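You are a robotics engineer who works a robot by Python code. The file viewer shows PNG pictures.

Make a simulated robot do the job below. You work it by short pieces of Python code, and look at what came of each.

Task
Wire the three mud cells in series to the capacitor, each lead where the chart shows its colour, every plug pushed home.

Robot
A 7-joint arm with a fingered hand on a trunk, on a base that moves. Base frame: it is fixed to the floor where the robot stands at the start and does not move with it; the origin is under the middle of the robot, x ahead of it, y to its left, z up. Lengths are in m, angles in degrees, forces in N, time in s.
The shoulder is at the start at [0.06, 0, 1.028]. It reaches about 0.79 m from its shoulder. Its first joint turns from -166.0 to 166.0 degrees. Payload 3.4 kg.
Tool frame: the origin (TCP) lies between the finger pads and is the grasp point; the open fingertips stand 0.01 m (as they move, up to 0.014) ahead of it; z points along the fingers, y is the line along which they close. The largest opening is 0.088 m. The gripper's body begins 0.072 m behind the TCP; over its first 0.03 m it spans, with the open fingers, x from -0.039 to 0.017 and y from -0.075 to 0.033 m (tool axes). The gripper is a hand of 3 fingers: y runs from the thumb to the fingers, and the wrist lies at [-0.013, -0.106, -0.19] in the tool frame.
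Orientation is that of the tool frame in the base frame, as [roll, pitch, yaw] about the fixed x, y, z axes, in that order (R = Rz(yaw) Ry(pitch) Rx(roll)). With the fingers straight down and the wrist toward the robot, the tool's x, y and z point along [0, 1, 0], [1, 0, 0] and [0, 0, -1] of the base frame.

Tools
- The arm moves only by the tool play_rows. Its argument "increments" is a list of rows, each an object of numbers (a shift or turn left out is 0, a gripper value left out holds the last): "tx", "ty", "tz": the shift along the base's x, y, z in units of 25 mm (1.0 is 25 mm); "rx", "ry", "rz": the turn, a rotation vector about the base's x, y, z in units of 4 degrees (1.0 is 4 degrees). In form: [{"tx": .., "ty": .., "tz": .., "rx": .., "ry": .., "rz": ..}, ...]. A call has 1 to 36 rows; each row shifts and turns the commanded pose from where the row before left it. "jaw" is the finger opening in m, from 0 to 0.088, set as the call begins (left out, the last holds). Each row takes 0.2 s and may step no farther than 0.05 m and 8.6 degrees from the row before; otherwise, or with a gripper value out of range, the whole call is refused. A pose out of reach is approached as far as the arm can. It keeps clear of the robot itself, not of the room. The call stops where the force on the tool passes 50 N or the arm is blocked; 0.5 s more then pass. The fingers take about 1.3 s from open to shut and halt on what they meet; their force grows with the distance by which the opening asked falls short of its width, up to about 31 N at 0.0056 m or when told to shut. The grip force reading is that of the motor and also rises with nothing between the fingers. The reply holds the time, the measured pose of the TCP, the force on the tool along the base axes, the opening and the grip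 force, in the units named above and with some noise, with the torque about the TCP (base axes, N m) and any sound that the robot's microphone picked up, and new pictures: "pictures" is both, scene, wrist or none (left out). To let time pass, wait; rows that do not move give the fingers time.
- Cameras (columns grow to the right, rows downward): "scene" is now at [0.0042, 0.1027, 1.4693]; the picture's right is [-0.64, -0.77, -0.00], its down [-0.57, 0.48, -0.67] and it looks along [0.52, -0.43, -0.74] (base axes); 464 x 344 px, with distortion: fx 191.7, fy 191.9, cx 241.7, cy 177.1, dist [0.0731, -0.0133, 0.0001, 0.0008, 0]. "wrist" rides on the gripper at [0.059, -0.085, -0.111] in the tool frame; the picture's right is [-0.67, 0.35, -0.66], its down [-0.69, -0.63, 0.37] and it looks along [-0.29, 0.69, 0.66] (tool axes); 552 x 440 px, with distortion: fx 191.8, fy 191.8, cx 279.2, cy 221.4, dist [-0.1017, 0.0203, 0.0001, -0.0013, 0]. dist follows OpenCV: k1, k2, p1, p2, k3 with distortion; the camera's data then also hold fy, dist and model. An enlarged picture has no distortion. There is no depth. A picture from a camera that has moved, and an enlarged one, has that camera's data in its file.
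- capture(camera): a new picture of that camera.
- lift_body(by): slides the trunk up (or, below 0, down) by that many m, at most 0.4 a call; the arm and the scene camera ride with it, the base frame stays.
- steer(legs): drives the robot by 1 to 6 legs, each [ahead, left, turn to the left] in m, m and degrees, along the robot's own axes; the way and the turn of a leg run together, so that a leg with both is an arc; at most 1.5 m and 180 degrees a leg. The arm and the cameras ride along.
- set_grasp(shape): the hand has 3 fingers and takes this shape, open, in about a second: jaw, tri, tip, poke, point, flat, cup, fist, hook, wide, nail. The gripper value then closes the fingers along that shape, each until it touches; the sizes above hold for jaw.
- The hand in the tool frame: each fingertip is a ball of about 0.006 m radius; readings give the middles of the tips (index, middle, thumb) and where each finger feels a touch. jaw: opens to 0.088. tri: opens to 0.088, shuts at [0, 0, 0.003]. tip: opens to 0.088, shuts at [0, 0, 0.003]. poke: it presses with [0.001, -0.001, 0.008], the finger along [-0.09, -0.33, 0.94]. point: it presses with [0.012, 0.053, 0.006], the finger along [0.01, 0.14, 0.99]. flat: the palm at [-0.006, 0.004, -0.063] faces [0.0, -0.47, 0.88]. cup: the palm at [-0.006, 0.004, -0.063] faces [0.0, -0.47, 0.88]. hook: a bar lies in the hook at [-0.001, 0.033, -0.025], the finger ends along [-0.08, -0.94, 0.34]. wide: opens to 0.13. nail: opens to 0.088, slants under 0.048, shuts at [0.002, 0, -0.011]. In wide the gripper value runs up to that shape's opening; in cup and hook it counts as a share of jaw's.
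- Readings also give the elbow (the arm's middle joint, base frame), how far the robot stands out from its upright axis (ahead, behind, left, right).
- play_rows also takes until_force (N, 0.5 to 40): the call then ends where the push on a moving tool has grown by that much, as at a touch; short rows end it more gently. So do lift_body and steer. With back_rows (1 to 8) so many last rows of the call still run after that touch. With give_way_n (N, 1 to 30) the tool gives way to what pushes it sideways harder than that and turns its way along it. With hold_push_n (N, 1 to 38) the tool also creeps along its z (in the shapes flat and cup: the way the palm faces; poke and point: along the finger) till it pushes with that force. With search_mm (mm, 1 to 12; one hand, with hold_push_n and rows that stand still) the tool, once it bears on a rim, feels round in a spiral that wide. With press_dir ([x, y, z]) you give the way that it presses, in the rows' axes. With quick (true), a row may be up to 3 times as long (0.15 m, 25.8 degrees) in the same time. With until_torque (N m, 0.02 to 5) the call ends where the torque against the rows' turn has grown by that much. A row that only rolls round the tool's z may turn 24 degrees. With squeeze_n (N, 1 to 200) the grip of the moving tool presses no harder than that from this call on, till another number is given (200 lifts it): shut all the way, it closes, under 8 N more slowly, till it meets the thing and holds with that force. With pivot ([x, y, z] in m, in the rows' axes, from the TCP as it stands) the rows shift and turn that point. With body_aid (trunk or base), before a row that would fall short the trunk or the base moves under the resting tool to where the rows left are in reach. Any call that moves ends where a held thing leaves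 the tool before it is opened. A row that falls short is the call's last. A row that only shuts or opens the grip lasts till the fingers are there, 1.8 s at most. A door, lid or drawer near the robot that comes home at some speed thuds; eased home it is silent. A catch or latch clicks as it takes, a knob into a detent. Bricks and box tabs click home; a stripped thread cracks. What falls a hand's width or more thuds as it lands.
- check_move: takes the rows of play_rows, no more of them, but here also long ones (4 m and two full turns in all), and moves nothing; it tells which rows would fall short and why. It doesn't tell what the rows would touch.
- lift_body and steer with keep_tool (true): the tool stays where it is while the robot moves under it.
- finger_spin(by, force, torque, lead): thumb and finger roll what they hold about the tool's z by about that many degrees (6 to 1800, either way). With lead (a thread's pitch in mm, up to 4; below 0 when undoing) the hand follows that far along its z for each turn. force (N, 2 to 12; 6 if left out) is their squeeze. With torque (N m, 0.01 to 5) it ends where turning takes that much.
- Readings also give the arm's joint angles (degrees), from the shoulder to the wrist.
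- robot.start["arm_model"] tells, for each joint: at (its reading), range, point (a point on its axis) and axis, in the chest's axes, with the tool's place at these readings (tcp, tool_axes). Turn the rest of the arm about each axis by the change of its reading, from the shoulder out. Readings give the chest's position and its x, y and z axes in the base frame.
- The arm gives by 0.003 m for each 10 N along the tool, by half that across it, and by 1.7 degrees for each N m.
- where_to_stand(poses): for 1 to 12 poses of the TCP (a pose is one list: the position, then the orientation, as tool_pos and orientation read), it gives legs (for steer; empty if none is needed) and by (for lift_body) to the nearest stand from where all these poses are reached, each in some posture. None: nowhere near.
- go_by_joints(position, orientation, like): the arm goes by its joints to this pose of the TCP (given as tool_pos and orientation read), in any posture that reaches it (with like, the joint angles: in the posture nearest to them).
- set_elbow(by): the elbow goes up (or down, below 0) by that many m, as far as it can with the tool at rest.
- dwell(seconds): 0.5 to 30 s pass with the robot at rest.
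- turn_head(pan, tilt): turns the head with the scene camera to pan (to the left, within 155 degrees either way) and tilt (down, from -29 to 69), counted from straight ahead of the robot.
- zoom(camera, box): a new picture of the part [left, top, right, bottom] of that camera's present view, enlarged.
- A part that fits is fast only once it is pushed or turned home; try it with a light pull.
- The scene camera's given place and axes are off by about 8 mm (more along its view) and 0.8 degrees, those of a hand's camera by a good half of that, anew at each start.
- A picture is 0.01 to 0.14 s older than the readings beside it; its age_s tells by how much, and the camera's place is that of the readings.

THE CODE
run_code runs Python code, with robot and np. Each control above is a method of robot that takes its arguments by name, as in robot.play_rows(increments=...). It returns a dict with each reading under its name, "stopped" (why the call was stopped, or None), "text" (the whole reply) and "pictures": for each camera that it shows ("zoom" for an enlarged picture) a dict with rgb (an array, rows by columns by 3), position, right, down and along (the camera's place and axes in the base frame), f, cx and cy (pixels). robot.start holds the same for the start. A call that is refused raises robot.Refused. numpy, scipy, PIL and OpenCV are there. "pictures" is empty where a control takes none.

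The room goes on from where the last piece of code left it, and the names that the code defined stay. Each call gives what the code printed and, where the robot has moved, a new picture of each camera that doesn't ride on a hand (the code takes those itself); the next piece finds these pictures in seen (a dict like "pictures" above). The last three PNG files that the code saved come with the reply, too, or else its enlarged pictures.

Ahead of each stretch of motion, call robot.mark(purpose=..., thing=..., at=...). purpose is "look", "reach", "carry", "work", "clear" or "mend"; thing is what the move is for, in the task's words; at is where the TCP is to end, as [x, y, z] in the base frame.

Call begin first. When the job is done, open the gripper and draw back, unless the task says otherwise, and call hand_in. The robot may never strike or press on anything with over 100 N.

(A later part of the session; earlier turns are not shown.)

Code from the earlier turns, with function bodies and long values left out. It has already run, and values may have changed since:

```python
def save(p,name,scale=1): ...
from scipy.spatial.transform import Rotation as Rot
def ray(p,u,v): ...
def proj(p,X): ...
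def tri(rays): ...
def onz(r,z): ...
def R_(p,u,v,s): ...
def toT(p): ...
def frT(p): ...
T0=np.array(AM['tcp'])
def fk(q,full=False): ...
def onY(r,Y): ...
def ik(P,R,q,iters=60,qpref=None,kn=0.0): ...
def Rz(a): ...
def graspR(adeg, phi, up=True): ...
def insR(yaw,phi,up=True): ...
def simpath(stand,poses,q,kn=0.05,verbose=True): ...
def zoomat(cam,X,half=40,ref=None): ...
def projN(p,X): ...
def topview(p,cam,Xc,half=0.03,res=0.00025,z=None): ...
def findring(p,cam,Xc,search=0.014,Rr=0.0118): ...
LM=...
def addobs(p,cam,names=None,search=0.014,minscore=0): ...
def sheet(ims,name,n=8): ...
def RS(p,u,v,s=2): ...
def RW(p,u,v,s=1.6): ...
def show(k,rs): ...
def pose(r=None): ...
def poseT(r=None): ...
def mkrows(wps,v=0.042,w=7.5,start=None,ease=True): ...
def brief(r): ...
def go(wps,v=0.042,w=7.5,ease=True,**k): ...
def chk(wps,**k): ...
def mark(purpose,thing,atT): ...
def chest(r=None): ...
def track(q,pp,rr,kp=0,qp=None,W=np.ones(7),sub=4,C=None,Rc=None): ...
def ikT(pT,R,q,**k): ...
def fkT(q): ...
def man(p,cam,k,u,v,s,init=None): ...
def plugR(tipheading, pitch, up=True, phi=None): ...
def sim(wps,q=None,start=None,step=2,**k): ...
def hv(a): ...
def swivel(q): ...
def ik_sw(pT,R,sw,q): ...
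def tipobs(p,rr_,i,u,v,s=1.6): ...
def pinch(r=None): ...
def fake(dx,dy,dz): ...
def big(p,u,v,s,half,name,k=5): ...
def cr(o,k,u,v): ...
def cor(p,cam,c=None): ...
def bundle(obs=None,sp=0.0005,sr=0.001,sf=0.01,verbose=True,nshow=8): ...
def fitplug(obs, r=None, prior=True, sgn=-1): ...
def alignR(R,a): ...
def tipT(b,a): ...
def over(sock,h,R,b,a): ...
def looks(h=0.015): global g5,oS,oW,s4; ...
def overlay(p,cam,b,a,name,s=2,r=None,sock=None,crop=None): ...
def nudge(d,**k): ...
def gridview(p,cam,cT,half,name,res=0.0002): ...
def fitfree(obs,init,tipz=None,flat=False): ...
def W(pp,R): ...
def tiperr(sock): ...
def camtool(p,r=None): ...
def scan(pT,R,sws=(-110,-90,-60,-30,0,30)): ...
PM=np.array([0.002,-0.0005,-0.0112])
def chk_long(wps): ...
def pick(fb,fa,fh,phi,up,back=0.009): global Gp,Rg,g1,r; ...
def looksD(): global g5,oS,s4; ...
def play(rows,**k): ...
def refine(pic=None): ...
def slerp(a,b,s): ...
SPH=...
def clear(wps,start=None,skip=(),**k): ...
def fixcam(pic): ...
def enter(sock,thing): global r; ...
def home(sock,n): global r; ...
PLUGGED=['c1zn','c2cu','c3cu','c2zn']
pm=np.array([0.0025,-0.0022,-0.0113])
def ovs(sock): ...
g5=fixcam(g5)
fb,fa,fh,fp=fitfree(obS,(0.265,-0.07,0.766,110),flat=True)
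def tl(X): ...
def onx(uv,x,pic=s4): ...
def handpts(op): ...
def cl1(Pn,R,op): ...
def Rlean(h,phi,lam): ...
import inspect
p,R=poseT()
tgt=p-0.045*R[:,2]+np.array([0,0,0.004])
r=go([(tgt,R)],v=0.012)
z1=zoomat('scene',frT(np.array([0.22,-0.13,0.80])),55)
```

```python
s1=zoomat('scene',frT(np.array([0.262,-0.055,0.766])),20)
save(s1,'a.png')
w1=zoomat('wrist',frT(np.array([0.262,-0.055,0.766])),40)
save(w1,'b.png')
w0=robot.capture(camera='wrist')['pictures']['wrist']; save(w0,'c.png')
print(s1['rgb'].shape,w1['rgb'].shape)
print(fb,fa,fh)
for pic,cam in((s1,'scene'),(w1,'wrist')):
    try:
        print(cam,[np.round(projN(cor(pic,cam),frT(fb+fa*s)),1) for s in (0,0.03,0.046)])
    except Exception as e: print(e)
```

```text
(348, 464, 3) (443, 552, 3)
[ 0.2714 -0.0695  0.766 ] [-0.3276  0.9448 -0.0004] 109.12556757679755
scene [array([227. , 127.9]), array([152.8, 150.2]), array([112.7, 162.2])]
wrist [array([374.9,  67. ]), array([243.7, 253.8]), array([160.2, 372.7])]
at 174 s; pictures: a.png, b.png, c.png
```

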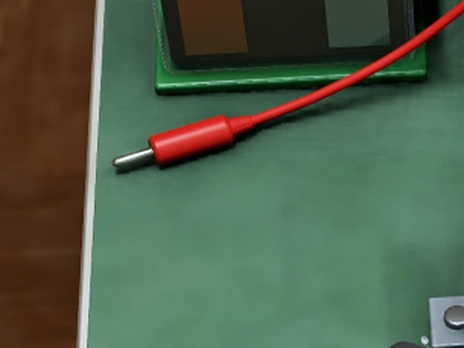

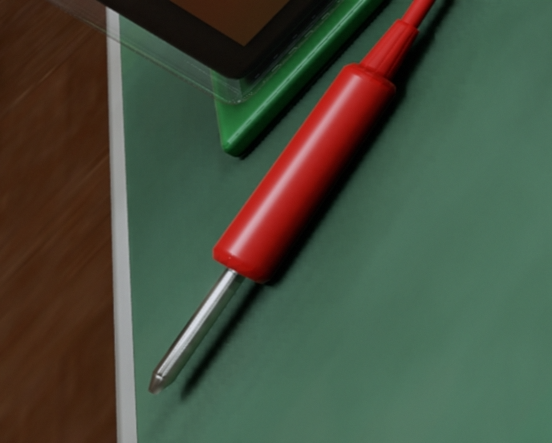

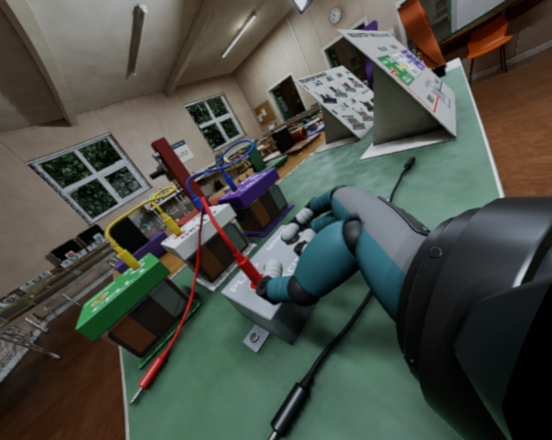

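```python
import types
ob=[(s1,'scene','bb',230,128,1),(s1,'scene','bf',153,150,1),(s1,'scene','tip',112,163,1),
    (w1,'wrist','bb',373,78,1),(w1,'wrist','bf',242,260,1),(w1,'wrist','tip',155,390,1)]
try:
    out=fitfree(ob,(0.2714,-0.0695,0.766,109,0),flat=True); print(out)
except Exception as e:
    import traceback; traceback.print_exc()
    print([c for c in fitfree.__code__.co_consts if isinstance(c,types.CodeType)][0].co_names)
```

```text
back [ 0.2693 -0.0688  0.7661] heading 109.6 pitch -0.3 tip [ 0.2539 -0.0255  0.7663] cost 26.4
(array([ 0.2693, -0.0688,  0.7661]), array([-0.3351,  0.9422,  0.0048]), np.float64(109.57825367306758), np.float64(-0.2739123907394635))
at 174 s; pictures: none, as the robot has not moved
```

```python
fb=np.array([0.2700,-0.0690,0.766]); fh=109.5; fa=hv(fh)
print(fa)
for s in (0.009,0.012):
  for phi in (-30,-25,-15,0,15,24):
    row=[]
    for dh,lam in ((0,0),(0,5),(0,10),(10,0),(10,5),(15,5),(-10,5),(0,15)):
        R=Rlean(fh+dh,phi,lam)
        G=fb+fa*s; G=G-0.002*R[:,1]; G[2]=0.7665+0.018*np.sin(np.radians(lam))
        c=cl1(G,R,0.022)
        row.append('%5.1f %s'%(c[0]*1000,c[1]))
    print(s,phi,row)
```

```text
[-0.3338  0.9426  0.    ]
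0.009 -30 ['  3.6 pip1', '  4.4 pip1', '  5.6 pip1', '  5.8 dip0', '  7.2 dip0', '  8.0 dip0', ' -0.4 pip1', '  7.0 pip1']
0.009 -25 ['  2.4 pip1', '  3.4 pip1', '  4.7 pip1', '  5.8 dip0', '  7.2 dip0', '  8.0 dip0', ' -0.9 pip1', '  6.2 pip1']
0.009 -15 ['  0.1 pip1', '  1.4 pip1', '  3.0 pip1', '  2.1 mmcp1', '  5.0 mmcp2', '  5.6 mmcp2', ' -1.5 pip1', '  4.8 pip1']
0.009 0 [' -3.7 mmcp1', ' -0.8 pip1', '  1.1 pip1', ' -4.1 mmcp1', ' -0.5 mmcp2', ' -0.6 mmcp2', ' -2.3 pip1', '  3.2 pip1']
0.009 15 [' -7.6 mmcp1', ' -4.1 mmcp1', ' -0.6 pip1', ' -9.8 mmcp1', ' -6.6 mmcp1', ' -7.5 mmcp1', ' -3.1 pip1', '  1.4 pip1']
0.009 24 [' -9.7 mmcp1', ' -6.5 mmcp1', ' -3.2 mmcp1', '-12.9 mmcp1', '-10.0 mmcp1', '-11.3 mmcp1', ' -3.7 pip1', '  0.2 mmcp1']
0.012 -30 ['  4.9 dip0', '  6.8 pip1', '  7.7 pip1', '  6.7 dip0', '  8.1 dip0', '  9.0 dip0', '  1.8 pip1', '  8.9 pip1']
0.012 -25 ['  4.9 pip1', '  5.8 pip1', '  6.9 pip1', '  6.7 dip0', '  8.1 dip0', '  8.9 dip0', '  1.0 pip1', '  8.2 pip1']
0.012 -15 ['  1.5 mmcp1', '  3.5 pip1', '  4.8 pip1', '  3.3 mmcp1', '  5.7 mmcp2', '  6.4 mmcp2', ' -0.3 pip1', '  6.4 pip1']
0.012 0 [' -2.7 mmcp1', '  0.4 pip1', '  2.2 pip1', ' -3.1 mmcp1', '  0.4 mmcp2', '  0.2 mmcp2', ' -1.3 pip1', '  4.2 pip1']
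0.012 15 [' -6.6 mmcp1', ' -3.1 mmcp1', '  0.4 pip1', ' -8.8 mmcp1', ' -5.6 mmcp1', ' -6.5 mmcp1', ' -2.1 pip1', '  2.4 pip1']
0.012 24 [' -8.7 mmcp1', ' -5.5 mmcp1', ' -2.2 mmcp1', '-11.9 mmcp1', ' -9.0 mmcp1', '-10.3 mmcp1', ' -2.7 pip1', '  1.2 mmcp1']
at 174 s; pictures: none, as the robot has not moved
```

```python
pm=np.array(PM,float)
p0,R0=poseT()
Rg=Rlean(fh+8,-20,5)
Gp=fb+fa*0.011
print('G',Gp, cl1(Gp-0.002*Rg[:,1]+[0,0,0.002],Rg,0.022))
pre=Gp+np.array([-0.004,-0.001,0.028])
wps=[W((0.14,-0.135,0.875),slerp(R0,Rg,0.45)),W((0.215,-0.065,0.84),slerp(R0,Rg,0.9)),W(pre,Rg)]
sim(wps); clear(wps); chk(wps)
# the later part
Rd=graspR(fh+8,22,False)
G2=Gp+np.array([-0.026,-0.004,0.001])
Ri=insR(-25,22,False)
hov=toT(LM['c1cu'])+[0,0,0.048]
wps2=[W(Gp,Rg),W(G2,Rd),W((0.245,-0.065,0.885),graspR(118,-15,False)),W((0.29,-0.06,0.915),graspR(145,-52,False)),W(hov,Ri)]
sim(wps+wps2,step=3)
```

```text
G [ 0.2663 -0.0586  0.766 ] (np.float64(0.006920012708721205), 'mmcp2')
0 [ 145  -16  147  113  164  -17 -161] tcp [ 0.14 -0.29  0.85] err 89 el [-0.24 -0.25  1.2 ] wr [ 0.03 -0.26  1.04]
2 [ 137  -21  147  105  164  -28 -167] tcp [ 0.14 -0.23  0.86] err 53 el [-0.23 -0.22  1.19] wr [ 0.05 -0.2   1.06]
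4 [ 133  -26  147   95  164  -39 -172] tcp [ 0.15 -0.2   0.87] err 39 el [-0.22 -0.2   1.18] wr [ 0.07 -0.15  1.07]
6 [ 131  -33  147   85  164  -48 -172] tcp [ 0.15 -0.18  0.88] err 36 el [-0.21 -0.18  1.16] wr [ 0.08 -0.1   1.07]
8 [ 131  -40  147   75  160  -57 -172] tcp [ 0.16 -0.17  0.88] err 49 el [-0.19 -0.16  1.14] wr [ 0.1  -0.07  1.07]
10 [ 131  -48  147   64  156  -64 -172] tcp [ 0.18 -0.16  0.89] err 62 el [-0.18 -0.14  1.11] wr [ 0.11 -0.03  1.05]
12 [ 132  -60  147   48  153  -72 -172] tcp [ 0.2  -0.14  0.89] err 62 el [-0.16 -0.13  1.06] wr [0.12 0.01 1.03]
14 [ 143  -84  147    2  156  -93 -172] tcp [ 0.2  -0.11  0.87] err 49 el [-0.11 -0.15  0.95] wr [0.13 0.04 1.01]
16 [ 164  -84  147    2  153 -115 -172] tcp [ 0.15 -0.32  0.89] err 270 el [-0.07 -0.24  0.95] wr [ 0.22 -0.14  1.01]
18 [ 148  -84  147   11  145  -83 -172] tcp [ 0.25 -0.19  0.87] err 153 el [-0.1  -0.17  0.95] wr [ 0.17 -0.01  0.97]
clearance mm [(-6, 'pip', 'cell1', 19), (-2, 'mpip', 'cell1', 19), (6, 'mmcp', 'cell1', 19), (12, 'mcp', 'cell1', 19), (26, 'ip', 'table', 19)] rows 19
19 every row is in reach
fingertips at the last pose, as now bent (base frame): [[0.687, -0.158, 0.798], [0.664, -0.16, 0.826], [0.653, -0.162, 0.795]]
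0 [ 145  -16  147  114  164  -17 -161] tcp [ 0.14 -0.29  0.85] err 91 el [-0.24 -0.25  1.2 ] wr [ 0.03 -0.26  1.04]
3 [ 136  -22  147  102  164  -31 -168] tcp [ 0.14 -0.22  0.87] err 48 el [-0.23 -0.22  1.19] wr [ 0.05 -0.18  1.06]
6 [ 132  -30  147   90  164  -44 -172] tcp [ 0.15 -0.19  0.87] err 38 el [-0.21 -0.19  1.17] wr [ 0.08 -0.12  1.07]
9 [ 131  -38  147   78  162  -55 -172] tcp [ 0.16 -0.17  0.88] err 45 el [-0.2  -0.16  1.14] wr [ 0.09 -0.08  1.07]
12 [ 131  -48  147   64  157  -64 -172] tcp [ 0.18 -0.16  0.89] err 60 el [-0.18 -0.14  1.11] wr [ 0.11 -0.03  1.05]
15 [ 133  -64  147   42  154  -74 -172] tcp [ 0.21 -0.12  0.88] err 54 el [-0.15 -0.12  1.05] wr [0.12 0.02 1.02]
18 [ 139  -79  147   19  150  -84 -172] tcp [ 0.22 -0.13  0.86] err 63 el [-0.12 -0.13  0.98] wr [0.14 0.04 0.98]
21 [ 143  -79  147   31  142  -76 -172] tcp [ 0.24 -0.21  0.84] err 169 el [-0.11 -0.15  0.98] wr [ 0.17 -0.03  0.93]
24 [ 130  -84  129   31 -164  -68  113] tcp [ 0.2  -0.07  0.74] err 59 el [-0.14 -0.11  0.96] wr [0.12 0.05 0.91]
27 [ 119  -62  133   75 -157  -52   94] tcp [ 0.14 -0.12  0.74] err 123 el [-0.19 -0.09  1.06] wr [ 0.09 -0.03  0.93]
30 [ 139  -76  136   36 -150  -73   93] tcp [ 0.2  -0.1   0.75] err 62 el [-0.12 -0.14  1.  ] wr [ 0.17 -0.03  0.95]
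33 [-32  24  28 113 -58  71 -32] tcp [-0.01 -0.11  0.85] err 263 el [-0.23 -0.21  1.18] wr [-0.12  0.02  0.99]
36 [ 55 -21 121 126 145 -30 172] tcp [-0.09 -0.01  0.83] err 352 el [-0.37 -0.18  1.19] wr [-0.22  0.01  1.  ]
39 [144 -84 142   2 143 -84 103] tcp [ 0.26 -0.14  0.98] err 104 el [-0.11 -0.15  0.96] wr [0.13 0.04 1.01]
42 [160 -84 143   2 133 -89  88] tcp [ 0.27 -0.31  1.01] err 268 el [-0.08 -0.22  0.96] wr [ 0.21 -0.1   1.01]
45 [164 -84 147   2 130 -99  64] tcp [ 0.24 -0.36  1.01] err 323 el [-0.07 -0.24  0.95] wr [ 0.22 -0.14  1.01]
46 [164 -84 147   2 129 -96  64] tcp [ 0.25 -0.36  1.01] err 321 el [-0.07 -0.24  0.95] wr [ 0.22 -0.14  1.01]
at 174 s; pictures: scene
```

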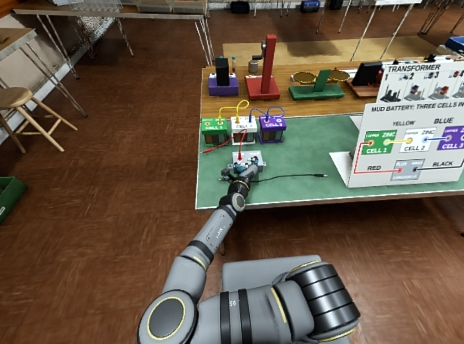

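```python
def names(f,seen=None):
    seen=seen if seen is not None else set()
    def rec(co):
        for n in co.co_names:
            if n in globals() and n not in seen:
                seen.add(n)
                g=globals()[n]
                if isinstance(g,types.FunctionType): rec(g.__code__)
        for c in co.co_consts:
            if isinstance(c,types.CodeType): rec(c)
    rec(f.__code__); return seen
print(names(sim)); print(names(clear)); print(names(go)); print(names(fitplug)); print(names(looksD)); print(names(pick)); print(names(home))
print(robot.start['arm_model'])
```

```text
{'mkrows', 'T0', 'fkT', 'Rot', 'RotationSpline', 'Slerp', 'pose', 'copy', 'R0', 'poseT', 'PchipInterpolator', 'AX', 'track', 'O', 'chest', 'np', 'fk', 'RG', 'RT', 'toT', 'ST', 'PT', 'Q0'}
{'Rot', 'LM', 'BOX', 'np', 'PLUGGED', 'pose', 'mkrows', 'poseT', 'toT', 'SPH', 'PchipInterpolator', 'RotationSpline', 'ST', 'RT', 'O'}
{'Rot', 'CT', 'np', 'pose', 'robot', 'mkrows', 'poseT', 'toT', 'refine', 'MT', 'PchipInterpolator', 'RotationSpline', 'brief', 'ST', 'RT', 'O', 'play'}
{'cv2', 'Rot', 'np', 'pinch', 'cor', 'pose', 'ray', 'copy', 'projN', 'CAL', 'toT', 'AXP', 'RP', 'least_squares', 'ST', 'RT', 'O'}
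{'oS', 'camtool', 'CAMT', 'Rot', 'big', 'CAL', 'proj', 'zoomat', 'cv2', 's4', 'Image', 'g5', 'pinch', 'cor', 'pose', 'robot', 'poseT', 'O', 'np', 'save', 'projN', 'toT', 'ST', 'RT', 'frT'}
{'graspR', 'refine', 'mkrows', 'Rot', 'g1', 'go', 'RotationSpline', 'proj', 'zoomat', 'play', 'cv2', 'Image', 'CT', 'pinch', 'pose', 'robot', 'poseT', 'MT', 'PchipInterpolator', 'PM', 'O', 'brief', 'Gp', 'np', 'r', 'save', 'toT', 'Rg', 'ST', 'RT', 'frT'}
{'refine', 'AXP', 'Rot', 'nudge', 'play', 'CT', 'LM', 'pose', 'tipT', 'robot', 'poseT', 'MT', 'O', 'brief', 'np', 'a_', 'r', 'toT', 'ST', 'tiperr', 'RT', 'b_'}
{'at': [-9.4, -31.35, -83.93, 92.33, 4.69, 81.38, -76.62], 'range': [[-164.0, 164.0], [-84.0, 118.0], [-147.0, 147.0], [2.0, 147.0], [-164.0, 164.0], [-115.0, 115.0], [-172.0, 172.0]], 'point': [[0.061, 0.0, -0.1532], [0.0612, 0.0, 0.0003], [0.0212, -0.0066, 0.067], [-0.0635, -0.0552, 0.2247], [-0.0537, -0.1551, 0.256], [0.0038, -0.3583, 0.2602], [0.0459, -0.3585, 0.2043]], 'axis': [[-0.0012, 0.0, -1.0], [-0.1634, 0.9866, 0.0002], [-0.5122, -0.085, 0.8546], [0.8212, 0.243, 0.5163], [0.2722, -0.962, 0.0199], [0.7774, 0.232, 0.5846], [0.6014, -0.0021, -0.7989]], 'slides': [False, False, False, False, False, False, False], 'tcp': [0.1097, -0.3461, 0.0703], 'tool_axes': [[0.0007, 1.0, -0.002], [1.0, -0.0007, -0.0005], [-0.0005, -0.002, -1.0]]}
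at 174 s; pictures: none, as the robot has not moved
```

```python
R0=np.array(robot.start['arm_model']['tool_axes']).T
print(T0)
pc,Rc=poseT()
wps=[W((0.14,-0.135,0.875),slerp(Rc,Rg,0.45)),W((0.215,-0.065,0.84),slerp(Rc,Rg,0.9)),W(pre,Rg)]
sim(wps+wps2,step=3)
print(SPH)
```

```text
[ 0.1097 -0.3461  0.0703]
0 [-102   86  -72  130   53   -9  121] tcp [ 0.13 -0.2   0.84] err 0 el [-0.35 -0.03  0.96] wr [-0.08 -0.15  0.87]
3 [-100   75  -74  133   35  -17  113] tcp [ 0.13 -0.18  0.85] err 0 el [-0.34 -0.03  1.01] wr [-0.08 -0.15  0.9 ]
6 [-99  67 -77 132  17 -22 104] tcp [ 0.14 -0.16  0.86] err 0 el [-0.33 -0.05  1.05] wr [-0.07 -0.15  0.93]
9 [-97  60 -78 129   0 -22  96] tcp [ 0.15 -0.13  0.87] err 0 el [-0.32 -0.06  1.08] wr [-0.05 -0.15  0.95]
12 [-92  54 -76 122 -16 -19  88] tcp [ 0.16 -0.11  0.86] err 0 el [-0.3  -0.08  1.1 ] wr [-0.03 -0.14  0.97]
15 [-81  47 -66 110 -34 -11  82] tcp [ 0.18 -0.09  0.85] err 0 el [-0.27 -0.1   1.12] wr [ 0.01 -0.11  0.98]
18 [-46  37 -25  93 -56   7  67] tcp [ 0.21 -0.07  0.83] err 0 el [-0.2  -0.17  1.15] wr [ 0.06 -0.09  0.99]
21 [-24  56   3  66 -51  21  33] tcp [ 0.27 -0.06  0.77] err 0 el [-0.12 -0.2   1.07] wr [ 0.14 -0.07  0.94]
24 [ -9  57  20  67 -42  19  20] tcp [ 0.26 -0.06  0.76] err 0 el [-0.1  -0.24  1.07] wr [ 0.15 -0.11  0.94]
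27 [ 11  68  48  64 -29  28  -2] tcp [ 0.24 -0.06  0.76] err 0 el [-0.08 -0.32  1.03] wr [ 0.18 -0.17  0.93]
30 [ 12  67  49  62 -27  33  -1] tcp [ 0.24 -0.06  0.77] err 0 el [-0.08 -0.32  1.04] wr [ 0.18 -0.17  0.95]
33 [  0  51  36  64 -38  38  12] tcp [ 0.24 -0.07  0.85] err 0 el [-0.11 -0.27  1.1 ] wr [ 0.15 -0.12  1.04]
36 [-12  45  25  65 -54  40  16] tcp [ 0.25 -0.07  0.89] err 0 el [-0.13 -0.24  1.12] wr [ 0.13 -0.07  1.06]
39 [-15  44  22  67 -64  35  10] tcp [ 0.27 -0.07  0.9 ] err 0 el [-0.14 -0.23  1.12] wr [ 0.12 -0.06  1.06]
42 [-16  44  16  69 -76  23  10] tcp [ 0.3  -0.07  0.91] err 0 el [-0.14 -0.23  1.12] wr [ 0.12 -0.07  1.04]
45 [ -18   50    9   66 -124   14   47] tcp [ 0.34 -0.07  0.9 ] err 0 el [-0.12 -0.22  1.1 ] wr [ 0.14 -0.09  0.99]
46 [ -15   52   12   65 -132   15   50] tcp [ 0.35 -0.07  0.9 ] err 0 el [-0.12 -0.22  1.09] wr [ 0.15 -0.09  0.98]
{'cam': ((0.063, -0.094, -0.12), 0.026), 'flange': ((-0.0128, -0.062, -0.13), 0.04), 'wrist': ((-0.0128, -0.106, -0.19), 0.052), 'thenar': ((0.002, -0.03, -0.055), 0.018), 'mcp': ((0.003, 0.025, -0.068), 0.012), 'mmcp': ((-0.012, 0.025, -0.068), 0.011), 'pip': ((0.003, 0.04, -0.02), 0.008), 'mpip': ((-0.01, 0.028, -0.03), 0.008), 'ip': ((0.002, -0.036, -0.014), 0.008)}
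at 174 s; pictures: none, as the robot has not moved
```

```python
pre=Gp+np.array([-0.007,0.0,0.020])
wps=[W((0.14,-0.135,0.875),slerp(Rc,Rg,0.45)),W((0.215,-0.062,0.835),slerp(Rc,Rg,0.9)),W(pre,Rg)]
for s_ in np.linspace(0,1,6):
    P_=pre*(1-s_)+(Gp-0.002*Rg[:,1]+[0,0,0.001])*s_
    print(s_,cl1(P_,Rg,0.022))
out=mkrows(wps)
print(type(out),len(out))
rows_,path_=out[0],out[1]
for pp_,RR_ in path_[::2]:
    print(np.round(pp_+RR_@pm,3),cl1(pp_+RR_@pm,RR_,0.022))
clear(wps)
```

```text
0.0 (np.float64(0.008458271924237324), 'mmcp2')
0.2 (np.float64(0.00741172611990216), 'mmcp2')
0.4 (np.float64(0.006365180315566996), 'mmcp2')
0.6000000000000001 (np.float64(0.005746741439162692), 'mmcp2')
0.8 (np.float64(0.0061773636630874824), 'mmcp2')
1.0 (np.float64(0.0070571434209338755), 'dip0')
<class 'tuple'> 3
Traceback (most recent call last):
  File "code112", line 9, in <module>
    for pp_,RR_ in path_[::2]:
        ^^^^^^^
ValueError: too many values to unpack (expected 2)
at 174 s; pictures: none, as the robot has not moved
```

```python
print([type(o) for o in out],[getattr(o,'shape',None) for o in out])
Ps,Rs=out[1],out[2]
for i in range(0,len(Ps)):
    RR_=Rs[i].as_matrix() if hasattr(Rs[i],'as_matrix') else Rs[i]
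    c=cl1(Ps[i]+RR_@pm,RR_,0.022)
    print(i,np.round(Ps[i]+RR_@pm,3),round(c[0]*1000,1),c[1])
clear(wps); chk(wps)
```

```text
[<class 'list'>, <class 'numpy.ndarray'>, <class 'scipy.spatial.transform._rotation.Rotation'>] [None, (20, 3), None]
0 [ 0.122 -0.204  0.841] 176.2 tip2
1 [ 0.122 -0.201  0.845] 174.6 tip2
2 [ 0.123 -0.194  0.851] 171.3 dip2
3 [ 0.124 -0.185  0.858] 165.7 dip2
4 [ 0.126 -0.177  0.863] 160.0 dip2
5 [ 0.129 -0.168  0.868] 154.4 dip2
6 [ 0.131 -0.159  0.871] 149.1 dip2
7 [ 0.134 -0.15   0.873] 144.0 dip2
8 [ 0.138 -0.141  0.875] 139.4 dip2
9 [ 0.141 -0.131  0.875] 134.9 dip2
10 [ 0.146 -0.121  0.874] 129.0 dip2
11 [ 0.153 -0.11   0.872] 121.3 dip2
12 [ 0.161 -0.098  0.868] 111.9 dip2
13 [ 0.171 -0.087  0.863] 100.8 dip2
14 [ 0.182 -0.077  0.857] 87.7 pip2
15 [ 0.194 -0.069  0.849] 72.5 pip2
16 [ 0.208 -0.064  0.84 ] 56.1 pip2
17 [ 0.226 -0.061  0.825] 37.7 pip2
18 [ 0.248 -0.059  0.8  ] 17.5 pip2
19 [ 0.259 -0.059  0.786] 8.5 mmcp2
clearance mm [(-5, 'pip', 'cell1', 19), (1, 'mpip', 'cell1', 19), (9, 'mmcp', 'cell1', 19), (15, 'mcp', 'cell1', 19), (18, 'ip', 'table', 19)] rows 19
19 every row is in reach
fingertips at the last pose, as now bent (base frame): [[0.685, -0.156, 0.79], [0.662, -0.158, 0.818], [0.65, -0.16, 0.787]]
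at 174 s; pictures: scene
```

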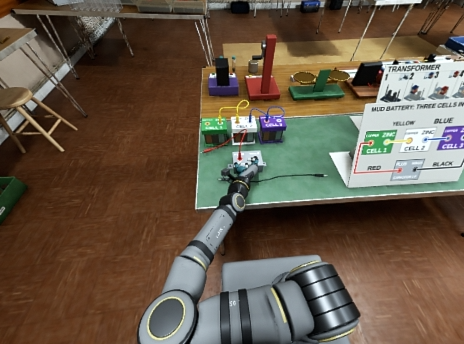

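```python
pre=Gp+np.array([-0.009,0.0,0.022])
wps=[W((0.14,-0.135,0.875),slerp(Rc,Rg,0.45)),W((0.21,-0.064,0.835),slerp(Rc,Rg,0.88)),W((0.243,-0.059,0.803),slerp(Rc,Rg,0.985)),W(pre,Rg)]
mark('reach','free plug of the red lead',W(Gp,Rg)[0])
r=go(wps,v=0.03)
print(pinch(), r['stopped'])
pc,Rc=poseT()
s1=zoomat('scene',frT(np.array([0.27,-0.06,0.79])),28)
save(s1,'a.png')
w1=zoomat('wrist',frT(np.array([0.268,-0.06,0.775])),70)
save(w1,'b.png')
```

```text
t 178.8 stop None TCP_T [ 0.2617 -0.0636  0.7802] F_T [0.1 0.2 0. ] tq [0.01, 0.0, -0.01] w 0.0225 gf 0.2
 q [-22.2, 52.9, 5.1, 68.0, -50.2, 22.2, 31.1] elbowT [-0.121 -0.201  1.086] chest z 0.954 tips [[0.0022, 0.0175, -0.0113], [-0.0082, -0.0038, -0.0395], [0.0007, -0.0188, -0.0112]]
 > joints allow a turn about the tool's z of: [60.0, -50.0]
[ 0.0015 -0.0006 -0.0112] None
at 179 s; pictures: scene, a.png, b.png
```

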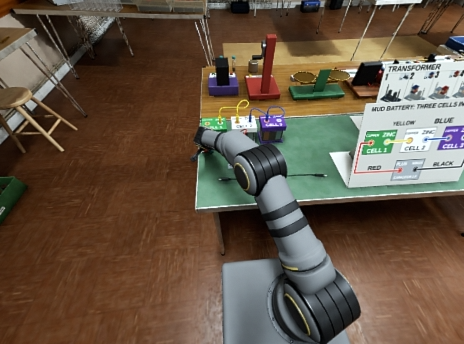

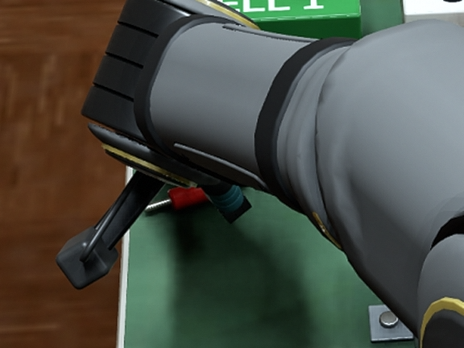

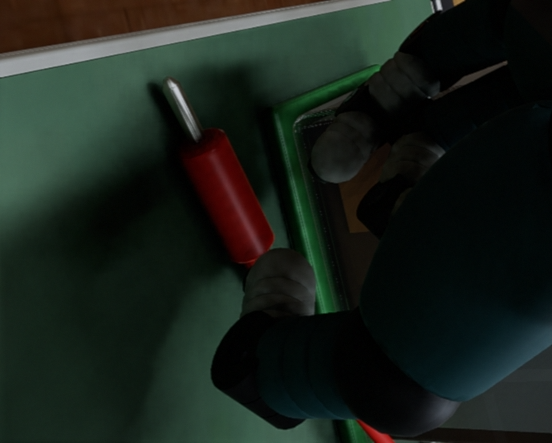

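```python
print([np.round(projN(cor(w1,'wrist'),frT(fb+fa*s_)),1) for s_ in (0,0.03,0.046)])
ob=[(w1,'wrist','bb',253,250,1),(w1,'wrist','bf',201,146,1),(w1,'wrist','tip',170,80,1)]
out=fitfree(ob,(0.2700,-0.069,0.766,109,0),flat=True)
for X in [(0.296,-0.041,0.76),(0.296,-0.041,0.765),(0.296,-0.08,0.76)]:
    print(X,np.round(projN(cor(w1,'wrist'),frT(np.array(X))),1))
```

```text
[array([255.9, 246.3]), array([203.2, 141.8]), array([171.8,  79.8])]
back [ 0.2684 -0.0694  0.766 ] heading 108.5 pitch -0.0 tip [ 0.2538 -0.0258  0.766 ] cost 1.3
(0.296, -0.041, 0.76) [260.3 113.9]
(0.296, -0.041, 0.765) [276.1 111. ]
(0.296, -0.08, 0.76) [294.2 251.3]
at 179 s; pictures: none, as the robot has not moved
```

```python
fb=np.array([0.2690,-0.0692,0.766]); fh=108.8; fa=hv(fh)
Gp=fb+fa*0.0105-0.001*Rg[:,1]; Gp[2]=0.766
mark('reach','free plug of the red lead',W(Gp,Rg)[0])
r=go([W(Gp+[-0.001,0,0.011],Rg)],v=0.008,ease=False,until_force=4)
if r['stopped'] is None:
    r=go([W(Gp+[0,0,-0.003],Rg)],v=0.002,ease=False,until_force=3)
pc,Rc=poseT(); print('pinch-G',pc+Rc@pm-Gp)
w1=zoomat('wrist',frT(Gp),50); save(w1,'b.png')
```

```text
t 180.0 stop None TCP_T [ 0.2673 -0.0626  0.767 ] F_T [-0.   0.9  0.2] tq [0.04, 0.02, 0.01] w 0.0225 gf 0.1
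 q [-23.1, 55.2, 3.5, 66.6, -51.0, 20.8, 32.7] elbowT [-0.116 -0.197  1.074] chest z 0.954 tips [[0.0022, 0.0175, -0.0113], [-0.0082, -0.0038, -0.0395], [0.0007, -0.0188, -0.0112]]
 > joints allow a turn about the tool's z of: [60.0, -50.0]
t 182.0 stop stopped in row 7: the force on the tool changed by as much as was asked; the commanded pose now lies on the row's line, as far along as the tool got TCP_T [ 0.2677 -0.0641  0.757 ] F_T [0.6 0.3 1.8] tq [-0.02, 0.06, -0.03] w 0.0228 gf 0.1
 q [-23.6, 56.4, 2.5, 66.2, -51.2, 19.9, 33.6] elbowT [-0.118 -0.195  1.072] chest z 0.9539 tips [[0.0022, 0.0175, -0.0113], [-0.0082, -0.0038, -0.0395], [0.0025, -0.0183, -0.012]]
 > touch: [-, -, [0.0054, -0.0208, -0.0059]]
 > joints allow a turn about the tool's z of: [60.0, -50.0]
 > stopped in row 7: the force on the tool changed by as much as was asked; the commanded pose now lies on the row's line, as far along as the tool got
pinch-G [-0.0008  0.0001  0.0007]
at 182 s; pictures: scene, b.png
```

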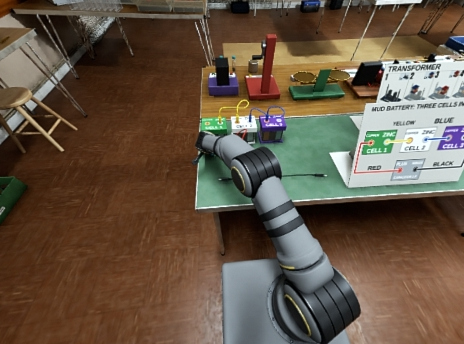

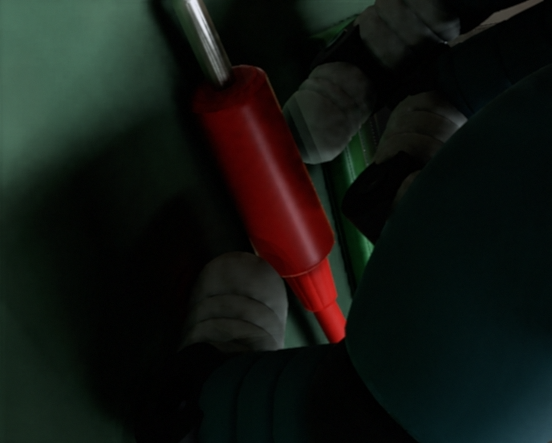

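```python
r=play([{}],jaw=0.0,squeeze_n=8,hold_push_n=3)
pc,Rc=poseT(); print('pinch',pinch(),pc+Rc@pinch()-Gp)
w1=zoomat('wrist',frT(Gp),50); save(w1,'b.png')
```

```text
t 184.0 stop None TCP_T [ 0.2675 -0.0637  0.7563] F_T [-0.9  0.2  3.1] tq [0.05, 0.01, 0.01] w 0.007 gf 7.6
 q [-23.8, 56.5, 2.2, 66.3, -51.3, 19.6, 34.0] elbowT [-0.117 -0.198  1.069] chest z 0.954 tips [[0.0032, 0.008, -0.0107], [-0.0072, -0.0034, -0.0472], [0.0015, -0.0118, -0.0117]]
 > touch: [[0.0043, 0.0039, -0.0101], -, [0.001, -0.0076, -0.01]]
 > joints allow a turn about the tool's z of: [60.0, -50.0]
pinch [ 0.0024 -0.0019 -0.0112] [-0.0024  0.0001 -0.0002]
at 184 s; pictures: scene, b.png
```

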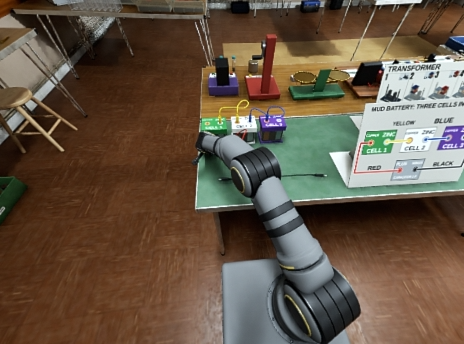

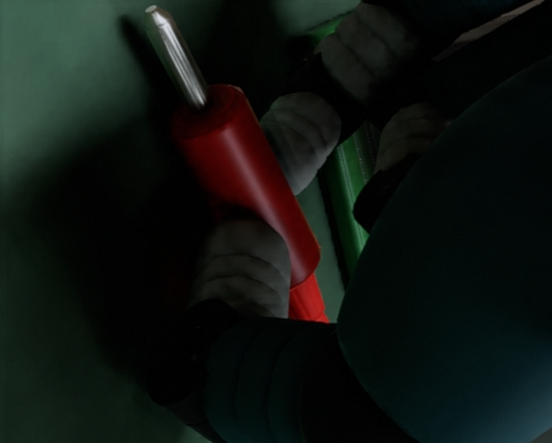

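```python
pm=pinch().copy()
Pn0=pc+Rc@pm
hh=fh+8
wps=[W(Pn0+[-0.010,-0.001,0.0005],Rlean(hh,-8,3)),W(Pn0+[-0.019,-0.002,0.0006],Rlean(hh,10,1)),W(Pn0+[-0.026,-0.003,0.0006],Rlean(hh,28,0))]
out=mkrows(wps,w=5)
Ps,Rs=out[1],out[2]
for i in range(0,len(Ps)):
    RR_=Rs[i].as_matrix()
    c=cl1(Ps[i]+RR_@pm,RR_,0.009)
    print(i,np.round(Ps[i]+RR_@pm,4),round(c[0]*1000,1),c[1])
txt=robot.check_move(increments=out[0])['text']; print(txt[:60])
if txt.startswith('every'):
    mark('carry','free plug of the red lead',wps[-1][0])
    r=play(out[0],jaw=0.0,squeeze_n=8)
    pc,Rc=poseT()
    w1=zoomat('wrist',frT(pc+Rc@pinch()),55); save(w1,'b.png')
    s1=zoomat('scene',frT(pc+Rc@pinch()),25); save(s1,'a.png')
```

```text
0 [ 0.2623 -0.0596  0.7658] 9.0 dip0
1 [ 0.2606 -0.0598  0.7659] 10.4 dip0
2 [ 0.2572 -0.0601  0.766 ] 11.7 mmcp2
3 [ 0.2536 -0.0605  0.7662] 12.9 mmcp2
4 [ 0.2507 -0.0608  0.7663] 13.9 mmcp2
5 [ 0.2482 -0.0611  0.7664] 14.2 mmcp2
6 [ 0.246  -0.0613  0.7664] 14.4 mmcp2
7 [ 0.244  -0.0615  0.7664] 14.9 mmcp2
8 [ 0.242  -0.0618  0.7664] 15.1 mmcp1
9 [ 0.2401 -0.0621  0.7664] 15.3 mmcp1
10 [ 0.2383 -0.0623  0.7664] 15.5 mmcp1
11 [ 0.2369 -0.0625  0.7664] 15.6 back2
12 [ 0.2363 -0.0626  0.7664] 15.6 back2
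every row is in reach
fingertips at the last pose, as now be
t 186.9 stop None TCP_T [ 0.2372 -0.0601  0.7567] F_T [0.9 0.1 2.6] tq [-0.08, -0.01, 0.0] w 0.0064 gf 7.8
 q [15.6, 73.7, 54.1, 60.0, -21.2, 32.5, -8.1] elbowT [-0.081 -0.334  1.008] chest z 0.954 tips [[0.0033, 0.0075, -0.0099], [-0.0069, -0.002, -0.0497], [0.0016, -0.0107, -0.0119]]
 > touch: [[0.0021, 0.0053, -0.0103], -, [0.0034, -0.0069, -0.0098]]
 > joints allow a turn about the tool's z of: [70.0, -30.0]
at 187 s; pictures: scene, b.png, a.png
```

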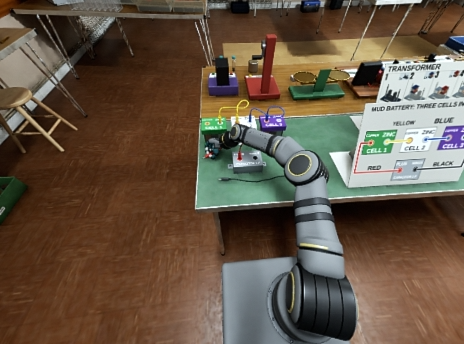

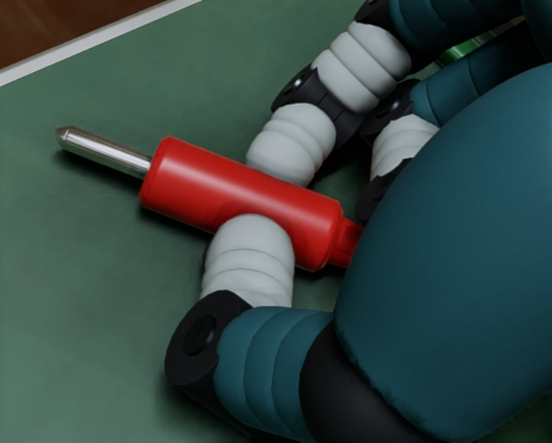

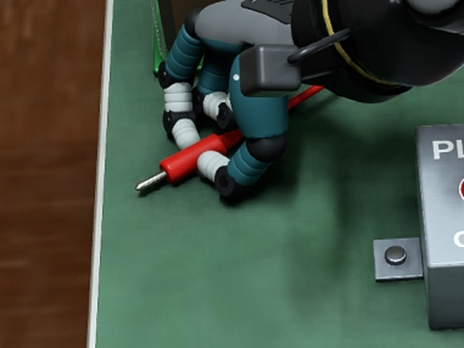

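```python
w1f=fixcam(w1)
ob=[(w1f,'wrist','bb',326,233,1),(w1f,'wrist','bf',157,175,1),(w1f,'wrist','tip',56,134,1),(s1,'scene','bf',168,170,1),(s1,'scene','tip',135,189,1)]
b_,a_=fitplug(ob,sgn=+1)
pm=pinch().copy()
Ri=insR(-25,20,False)
hov=toT(LM['c1cu'])+[0,0,0.048]
Pn0=pc+Rc@pm
wps=[W(Pn0+[0,0,0.02],Rlean(hh,26,0)),W((0.243,-0.066,0.885),graspR(122,-15,False)),W((0.29,-0.062,0.918),graspR(145,-52,False)),W(hov,Ri)]
sim(wps); clear(wps); chk(wps)
```

```text
back [-0.0085  0.0009 -0.0143] axis [ 0.9061 -0.2032  0.3711] phi 22.3 side -11.7 pinch from back 0.0117 off [ 0.0004 -0.0001 -0.001 ] cost 19.7 | axis_T [-0.6205  0.7792  0.0889] tip_T [ 0.2159 -0.0365  0.7695]
0 [ 16  70  53  62 -21  33  -6] tcp [ 0.24 -0.06  0.77] err 0 el [-0.08 -0.33  1.02] wr [ 0.19 -0.19  0.94]
2 [ 12  60  49  64 -25  35   0] tcp [ 0.24 -0.06  0.82] err 0 el [-0.09 -0.32  1.06] wr [ 0.18 -0.17  0.99]
4 [  4  52  40  64 -33  38   6] tcp [ 0.24 -0.07  0.85] err 0 el [-0.11 -0.29  1.1 ] wr [ 0.16 -0.14  1.04]
6 [ -4  46  32  65 -44  39   9] tcp [ 0.25 -0.07  0.87] err 0 el [-0.12 -0.26  1.11] wr [ 0.14 -0.1   1.06]
8 [-10  44  27  66 -53  38   8] tcp [ 0.26 -0.07  0.89] err 0 el [-0.13 -0.24  1.12] wr [ 0.13 -0.07  1.07]
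10 [-13  44  24  67 -61  33   5] tcp [ 0.27 -0.07  0.91] err 0 el [-0.14 -0.24  1.12] wr [ 0.12 -0.07  1.06]
12 [-15  44  18  69 -73  24   7] tcp [ 0.3  -0.07  0.91] err 0 el [-0.14 -0.23  1.12] wr [ 0.12 -0.07  1.04]
14 [ -22   46    4   69 -105   14   36] tcp [ 0.33 -0.07  0.91] err 0 el [-0.13 -0.21  1.11] wr [ 0.13 -0.08  1.01]
16 [ -16   52   12   66 -137   17   54] tcp [ 0.35 -0.07  0.9 ] err 0 el [-0.12 -0.22  1.09] wr [ 0.15 -0.09  0.98]
clearance mm [(2, 'ip', 'table', 0), (5, 'mmcp', 'cell1', 0), (8, 'pip', 'table', 0), (10, 'mcp', 'cell1', 0), (10, 'pip', 'cell1', 4)] rows 17
17 every row is in reach
fingertips at the last pose, as now bent (base frame): [[0.745, -0.189, 0.902], [0.715, -0.171, 0.925], [0.73, -0.201, 0.903]]
at 187 s; pictures: scene
```

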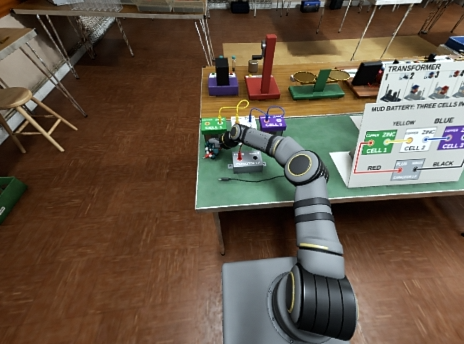

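```python
mark('carry','red plug to cell 1 copper socket',wps[-1][0])
r=go(wps,jaw=0.0,squeeze_n=200)
looksD()
```

```text
t 191.0 stop None TCP_T [ 0.3493 -0.0692  0.9004] F_T [-0.5  0.8 -0.6] tq [-0.01, 0.03, 0.01] w 0.0042 gf 13.9
 q [-16.9, 52.5, 10.3, 64.7, -135.4, 16.3, 53.6] elbowT [-0.116 -0.218  1.087] chest z 0.9551 tips [[0.0041, 0.0068, -0.0104], [-0.0072, -0.0014, -0.0493], [0.0016, -0.0107, -0.0119]]
 > touch: [[0.0019, 0.0028, -0.0094], -, [0.0035, -0.0073, -0.0095]]
 > joints allow a turn about the tool's z of: [90.0, 0.0]
b.png origin 144 89 k 7
at 191 s; pictures: scene, a.png, b.png
```

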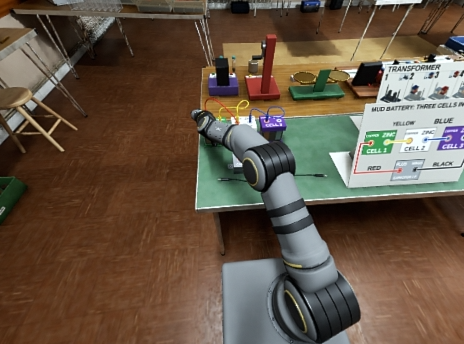

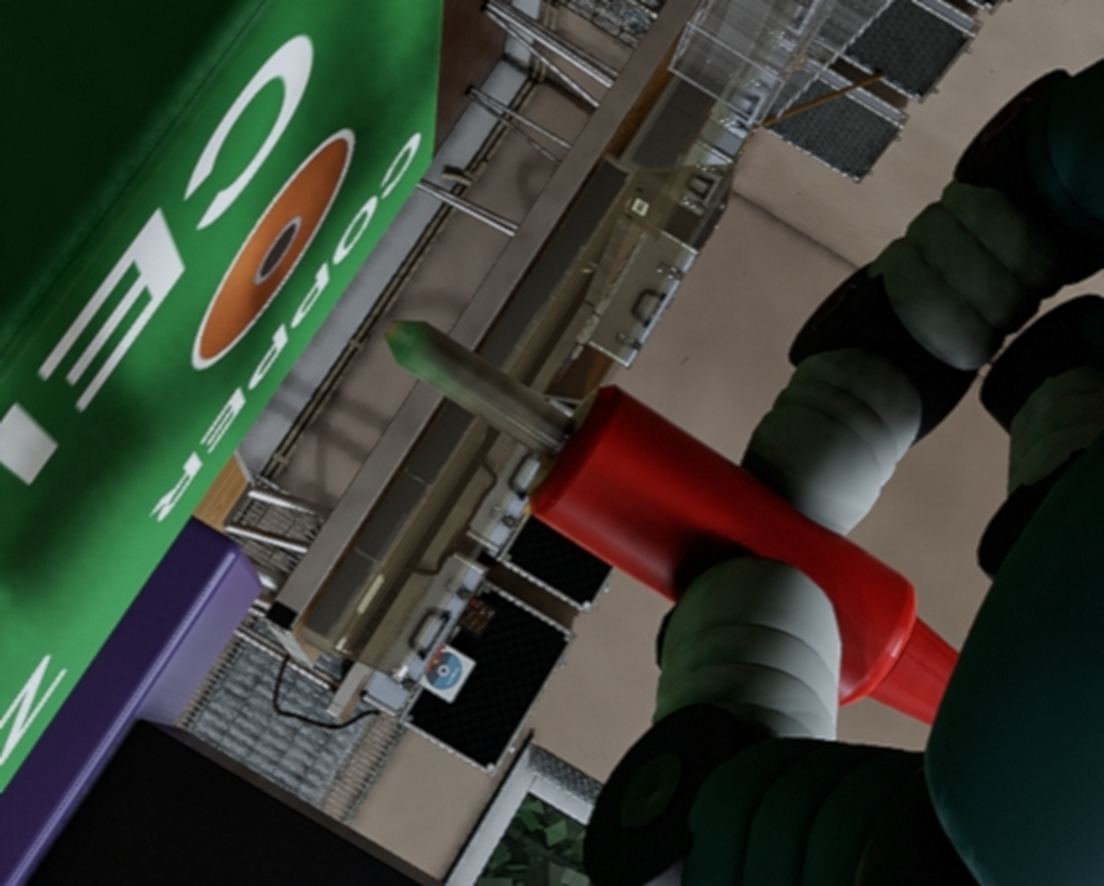

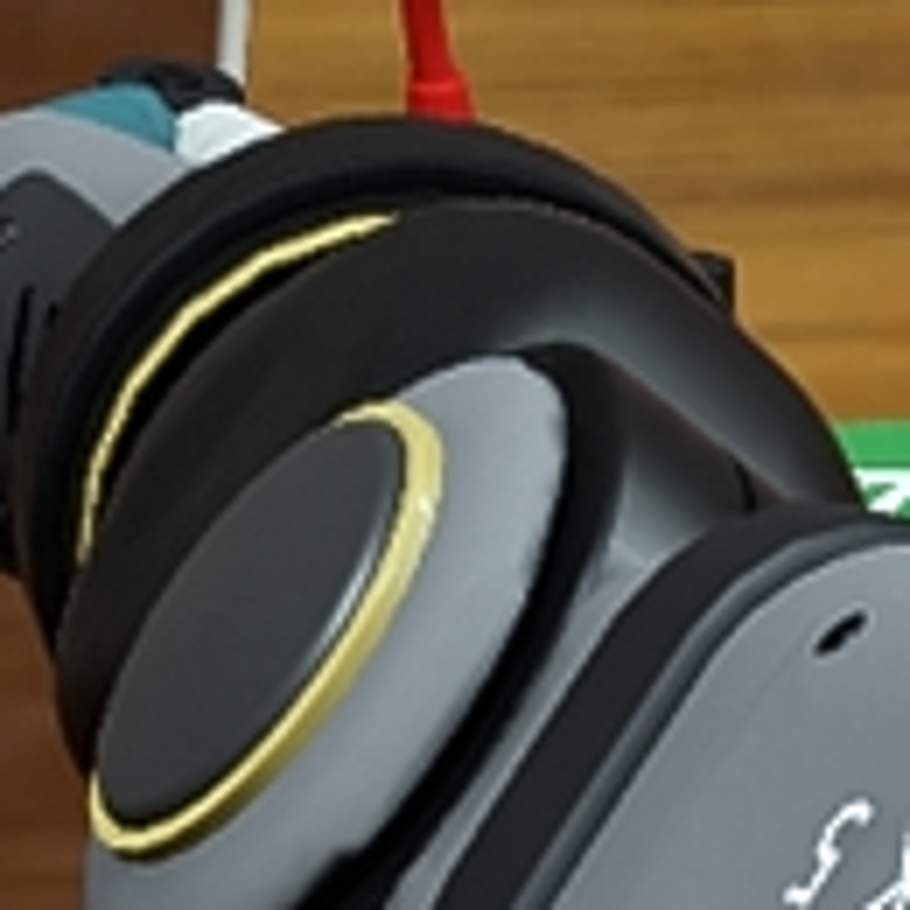

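```python
g5=fixcam(g5)
ob=[(g5,'wrist','tip',389,329,2),(g5,'wrist','bf',570,450,2),(g5,'wrist','bb',877,648,2),
    (g5,'wrist','edge',625,391,2),(g5,'wrist','edge',900,573,2),(g5,'wrist','edge',540,520,2),(g5,'wrist','edge',670,598,2),(g5,'wrist','ax',560,432,2),(g5,'wrist','ax',930,680,2)]
b_,a_=fitplug(ob,sgn=+1)
print('socket px',projN(cor(g5,'wrist'),LM['c1cu'])*2)
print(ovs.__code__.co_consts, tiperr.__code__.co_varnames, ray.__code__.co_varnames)
tiperr('c1cu')
```

```text
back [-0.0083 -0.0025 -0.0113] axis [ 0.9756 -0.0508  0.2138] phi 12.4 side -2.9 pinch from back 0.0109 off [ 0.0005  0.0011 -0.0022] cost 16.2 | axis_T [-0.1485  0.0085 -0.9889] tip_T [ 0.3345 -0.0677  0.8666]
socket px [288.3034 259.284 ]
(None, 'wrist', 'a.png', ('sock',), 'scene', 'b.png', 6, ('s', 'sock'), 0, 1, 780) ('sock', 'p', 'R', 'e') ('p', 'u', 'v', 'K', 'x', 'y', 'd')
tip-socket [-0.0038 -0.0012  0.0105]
at 191 s; pictures: none, as the robot has not moved
```

```python
pc,Rc=poseT()
Ri=alignR(Rc,a_)
tg=over('c1cu',0.003,Ri,b_,a_)
clear([(tg,Ri),(tg-[0,0,0.019],Ri)])
mark('carry','red plug to cell 1 copper socket',tg)
r=go([(tg,Ri)],v=0.004,w=3,ease=False)
looksD()
```

```text
clearance mm [(11, 'ip', 'cell1', 4), (11, 'thenar', 'cell1', 4), (15, 'ip', 'plug c1zn', 0), (21, 'pip', 'cell1', 4), (28, 'mcp', 'cell1', 4)] rows 4
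t 192.1 stop None TCP_T [ 0.347  -0.0686  0.8958] F_T [ 0.4 -0.1 -0.2] tq [0.01, 0.01, 0.02] w 0.0041 gf 13.7
 q [-11.9, 54.9, 18.7, 69.4, -156.8, 29.5, 65.5] elbowT [-0.107 -0.233  1.08 ] chest z 0.9551 tips [[0.0041, 0.0068, -0.0104], [-0.0074, -0.0018, -0.0486], [0.0016, -0.0107, -0.0119]]
 > touch: [[0.0028, 0.0034, -0.0089], -, [0.0039, -0.0066, -0.0103]]
 > joints allow a turn about the tool's z of: [80.0, -20.0]
b.png origin 144 90 k 7
at 192 s; pictures: scene, a.png, b.png
```

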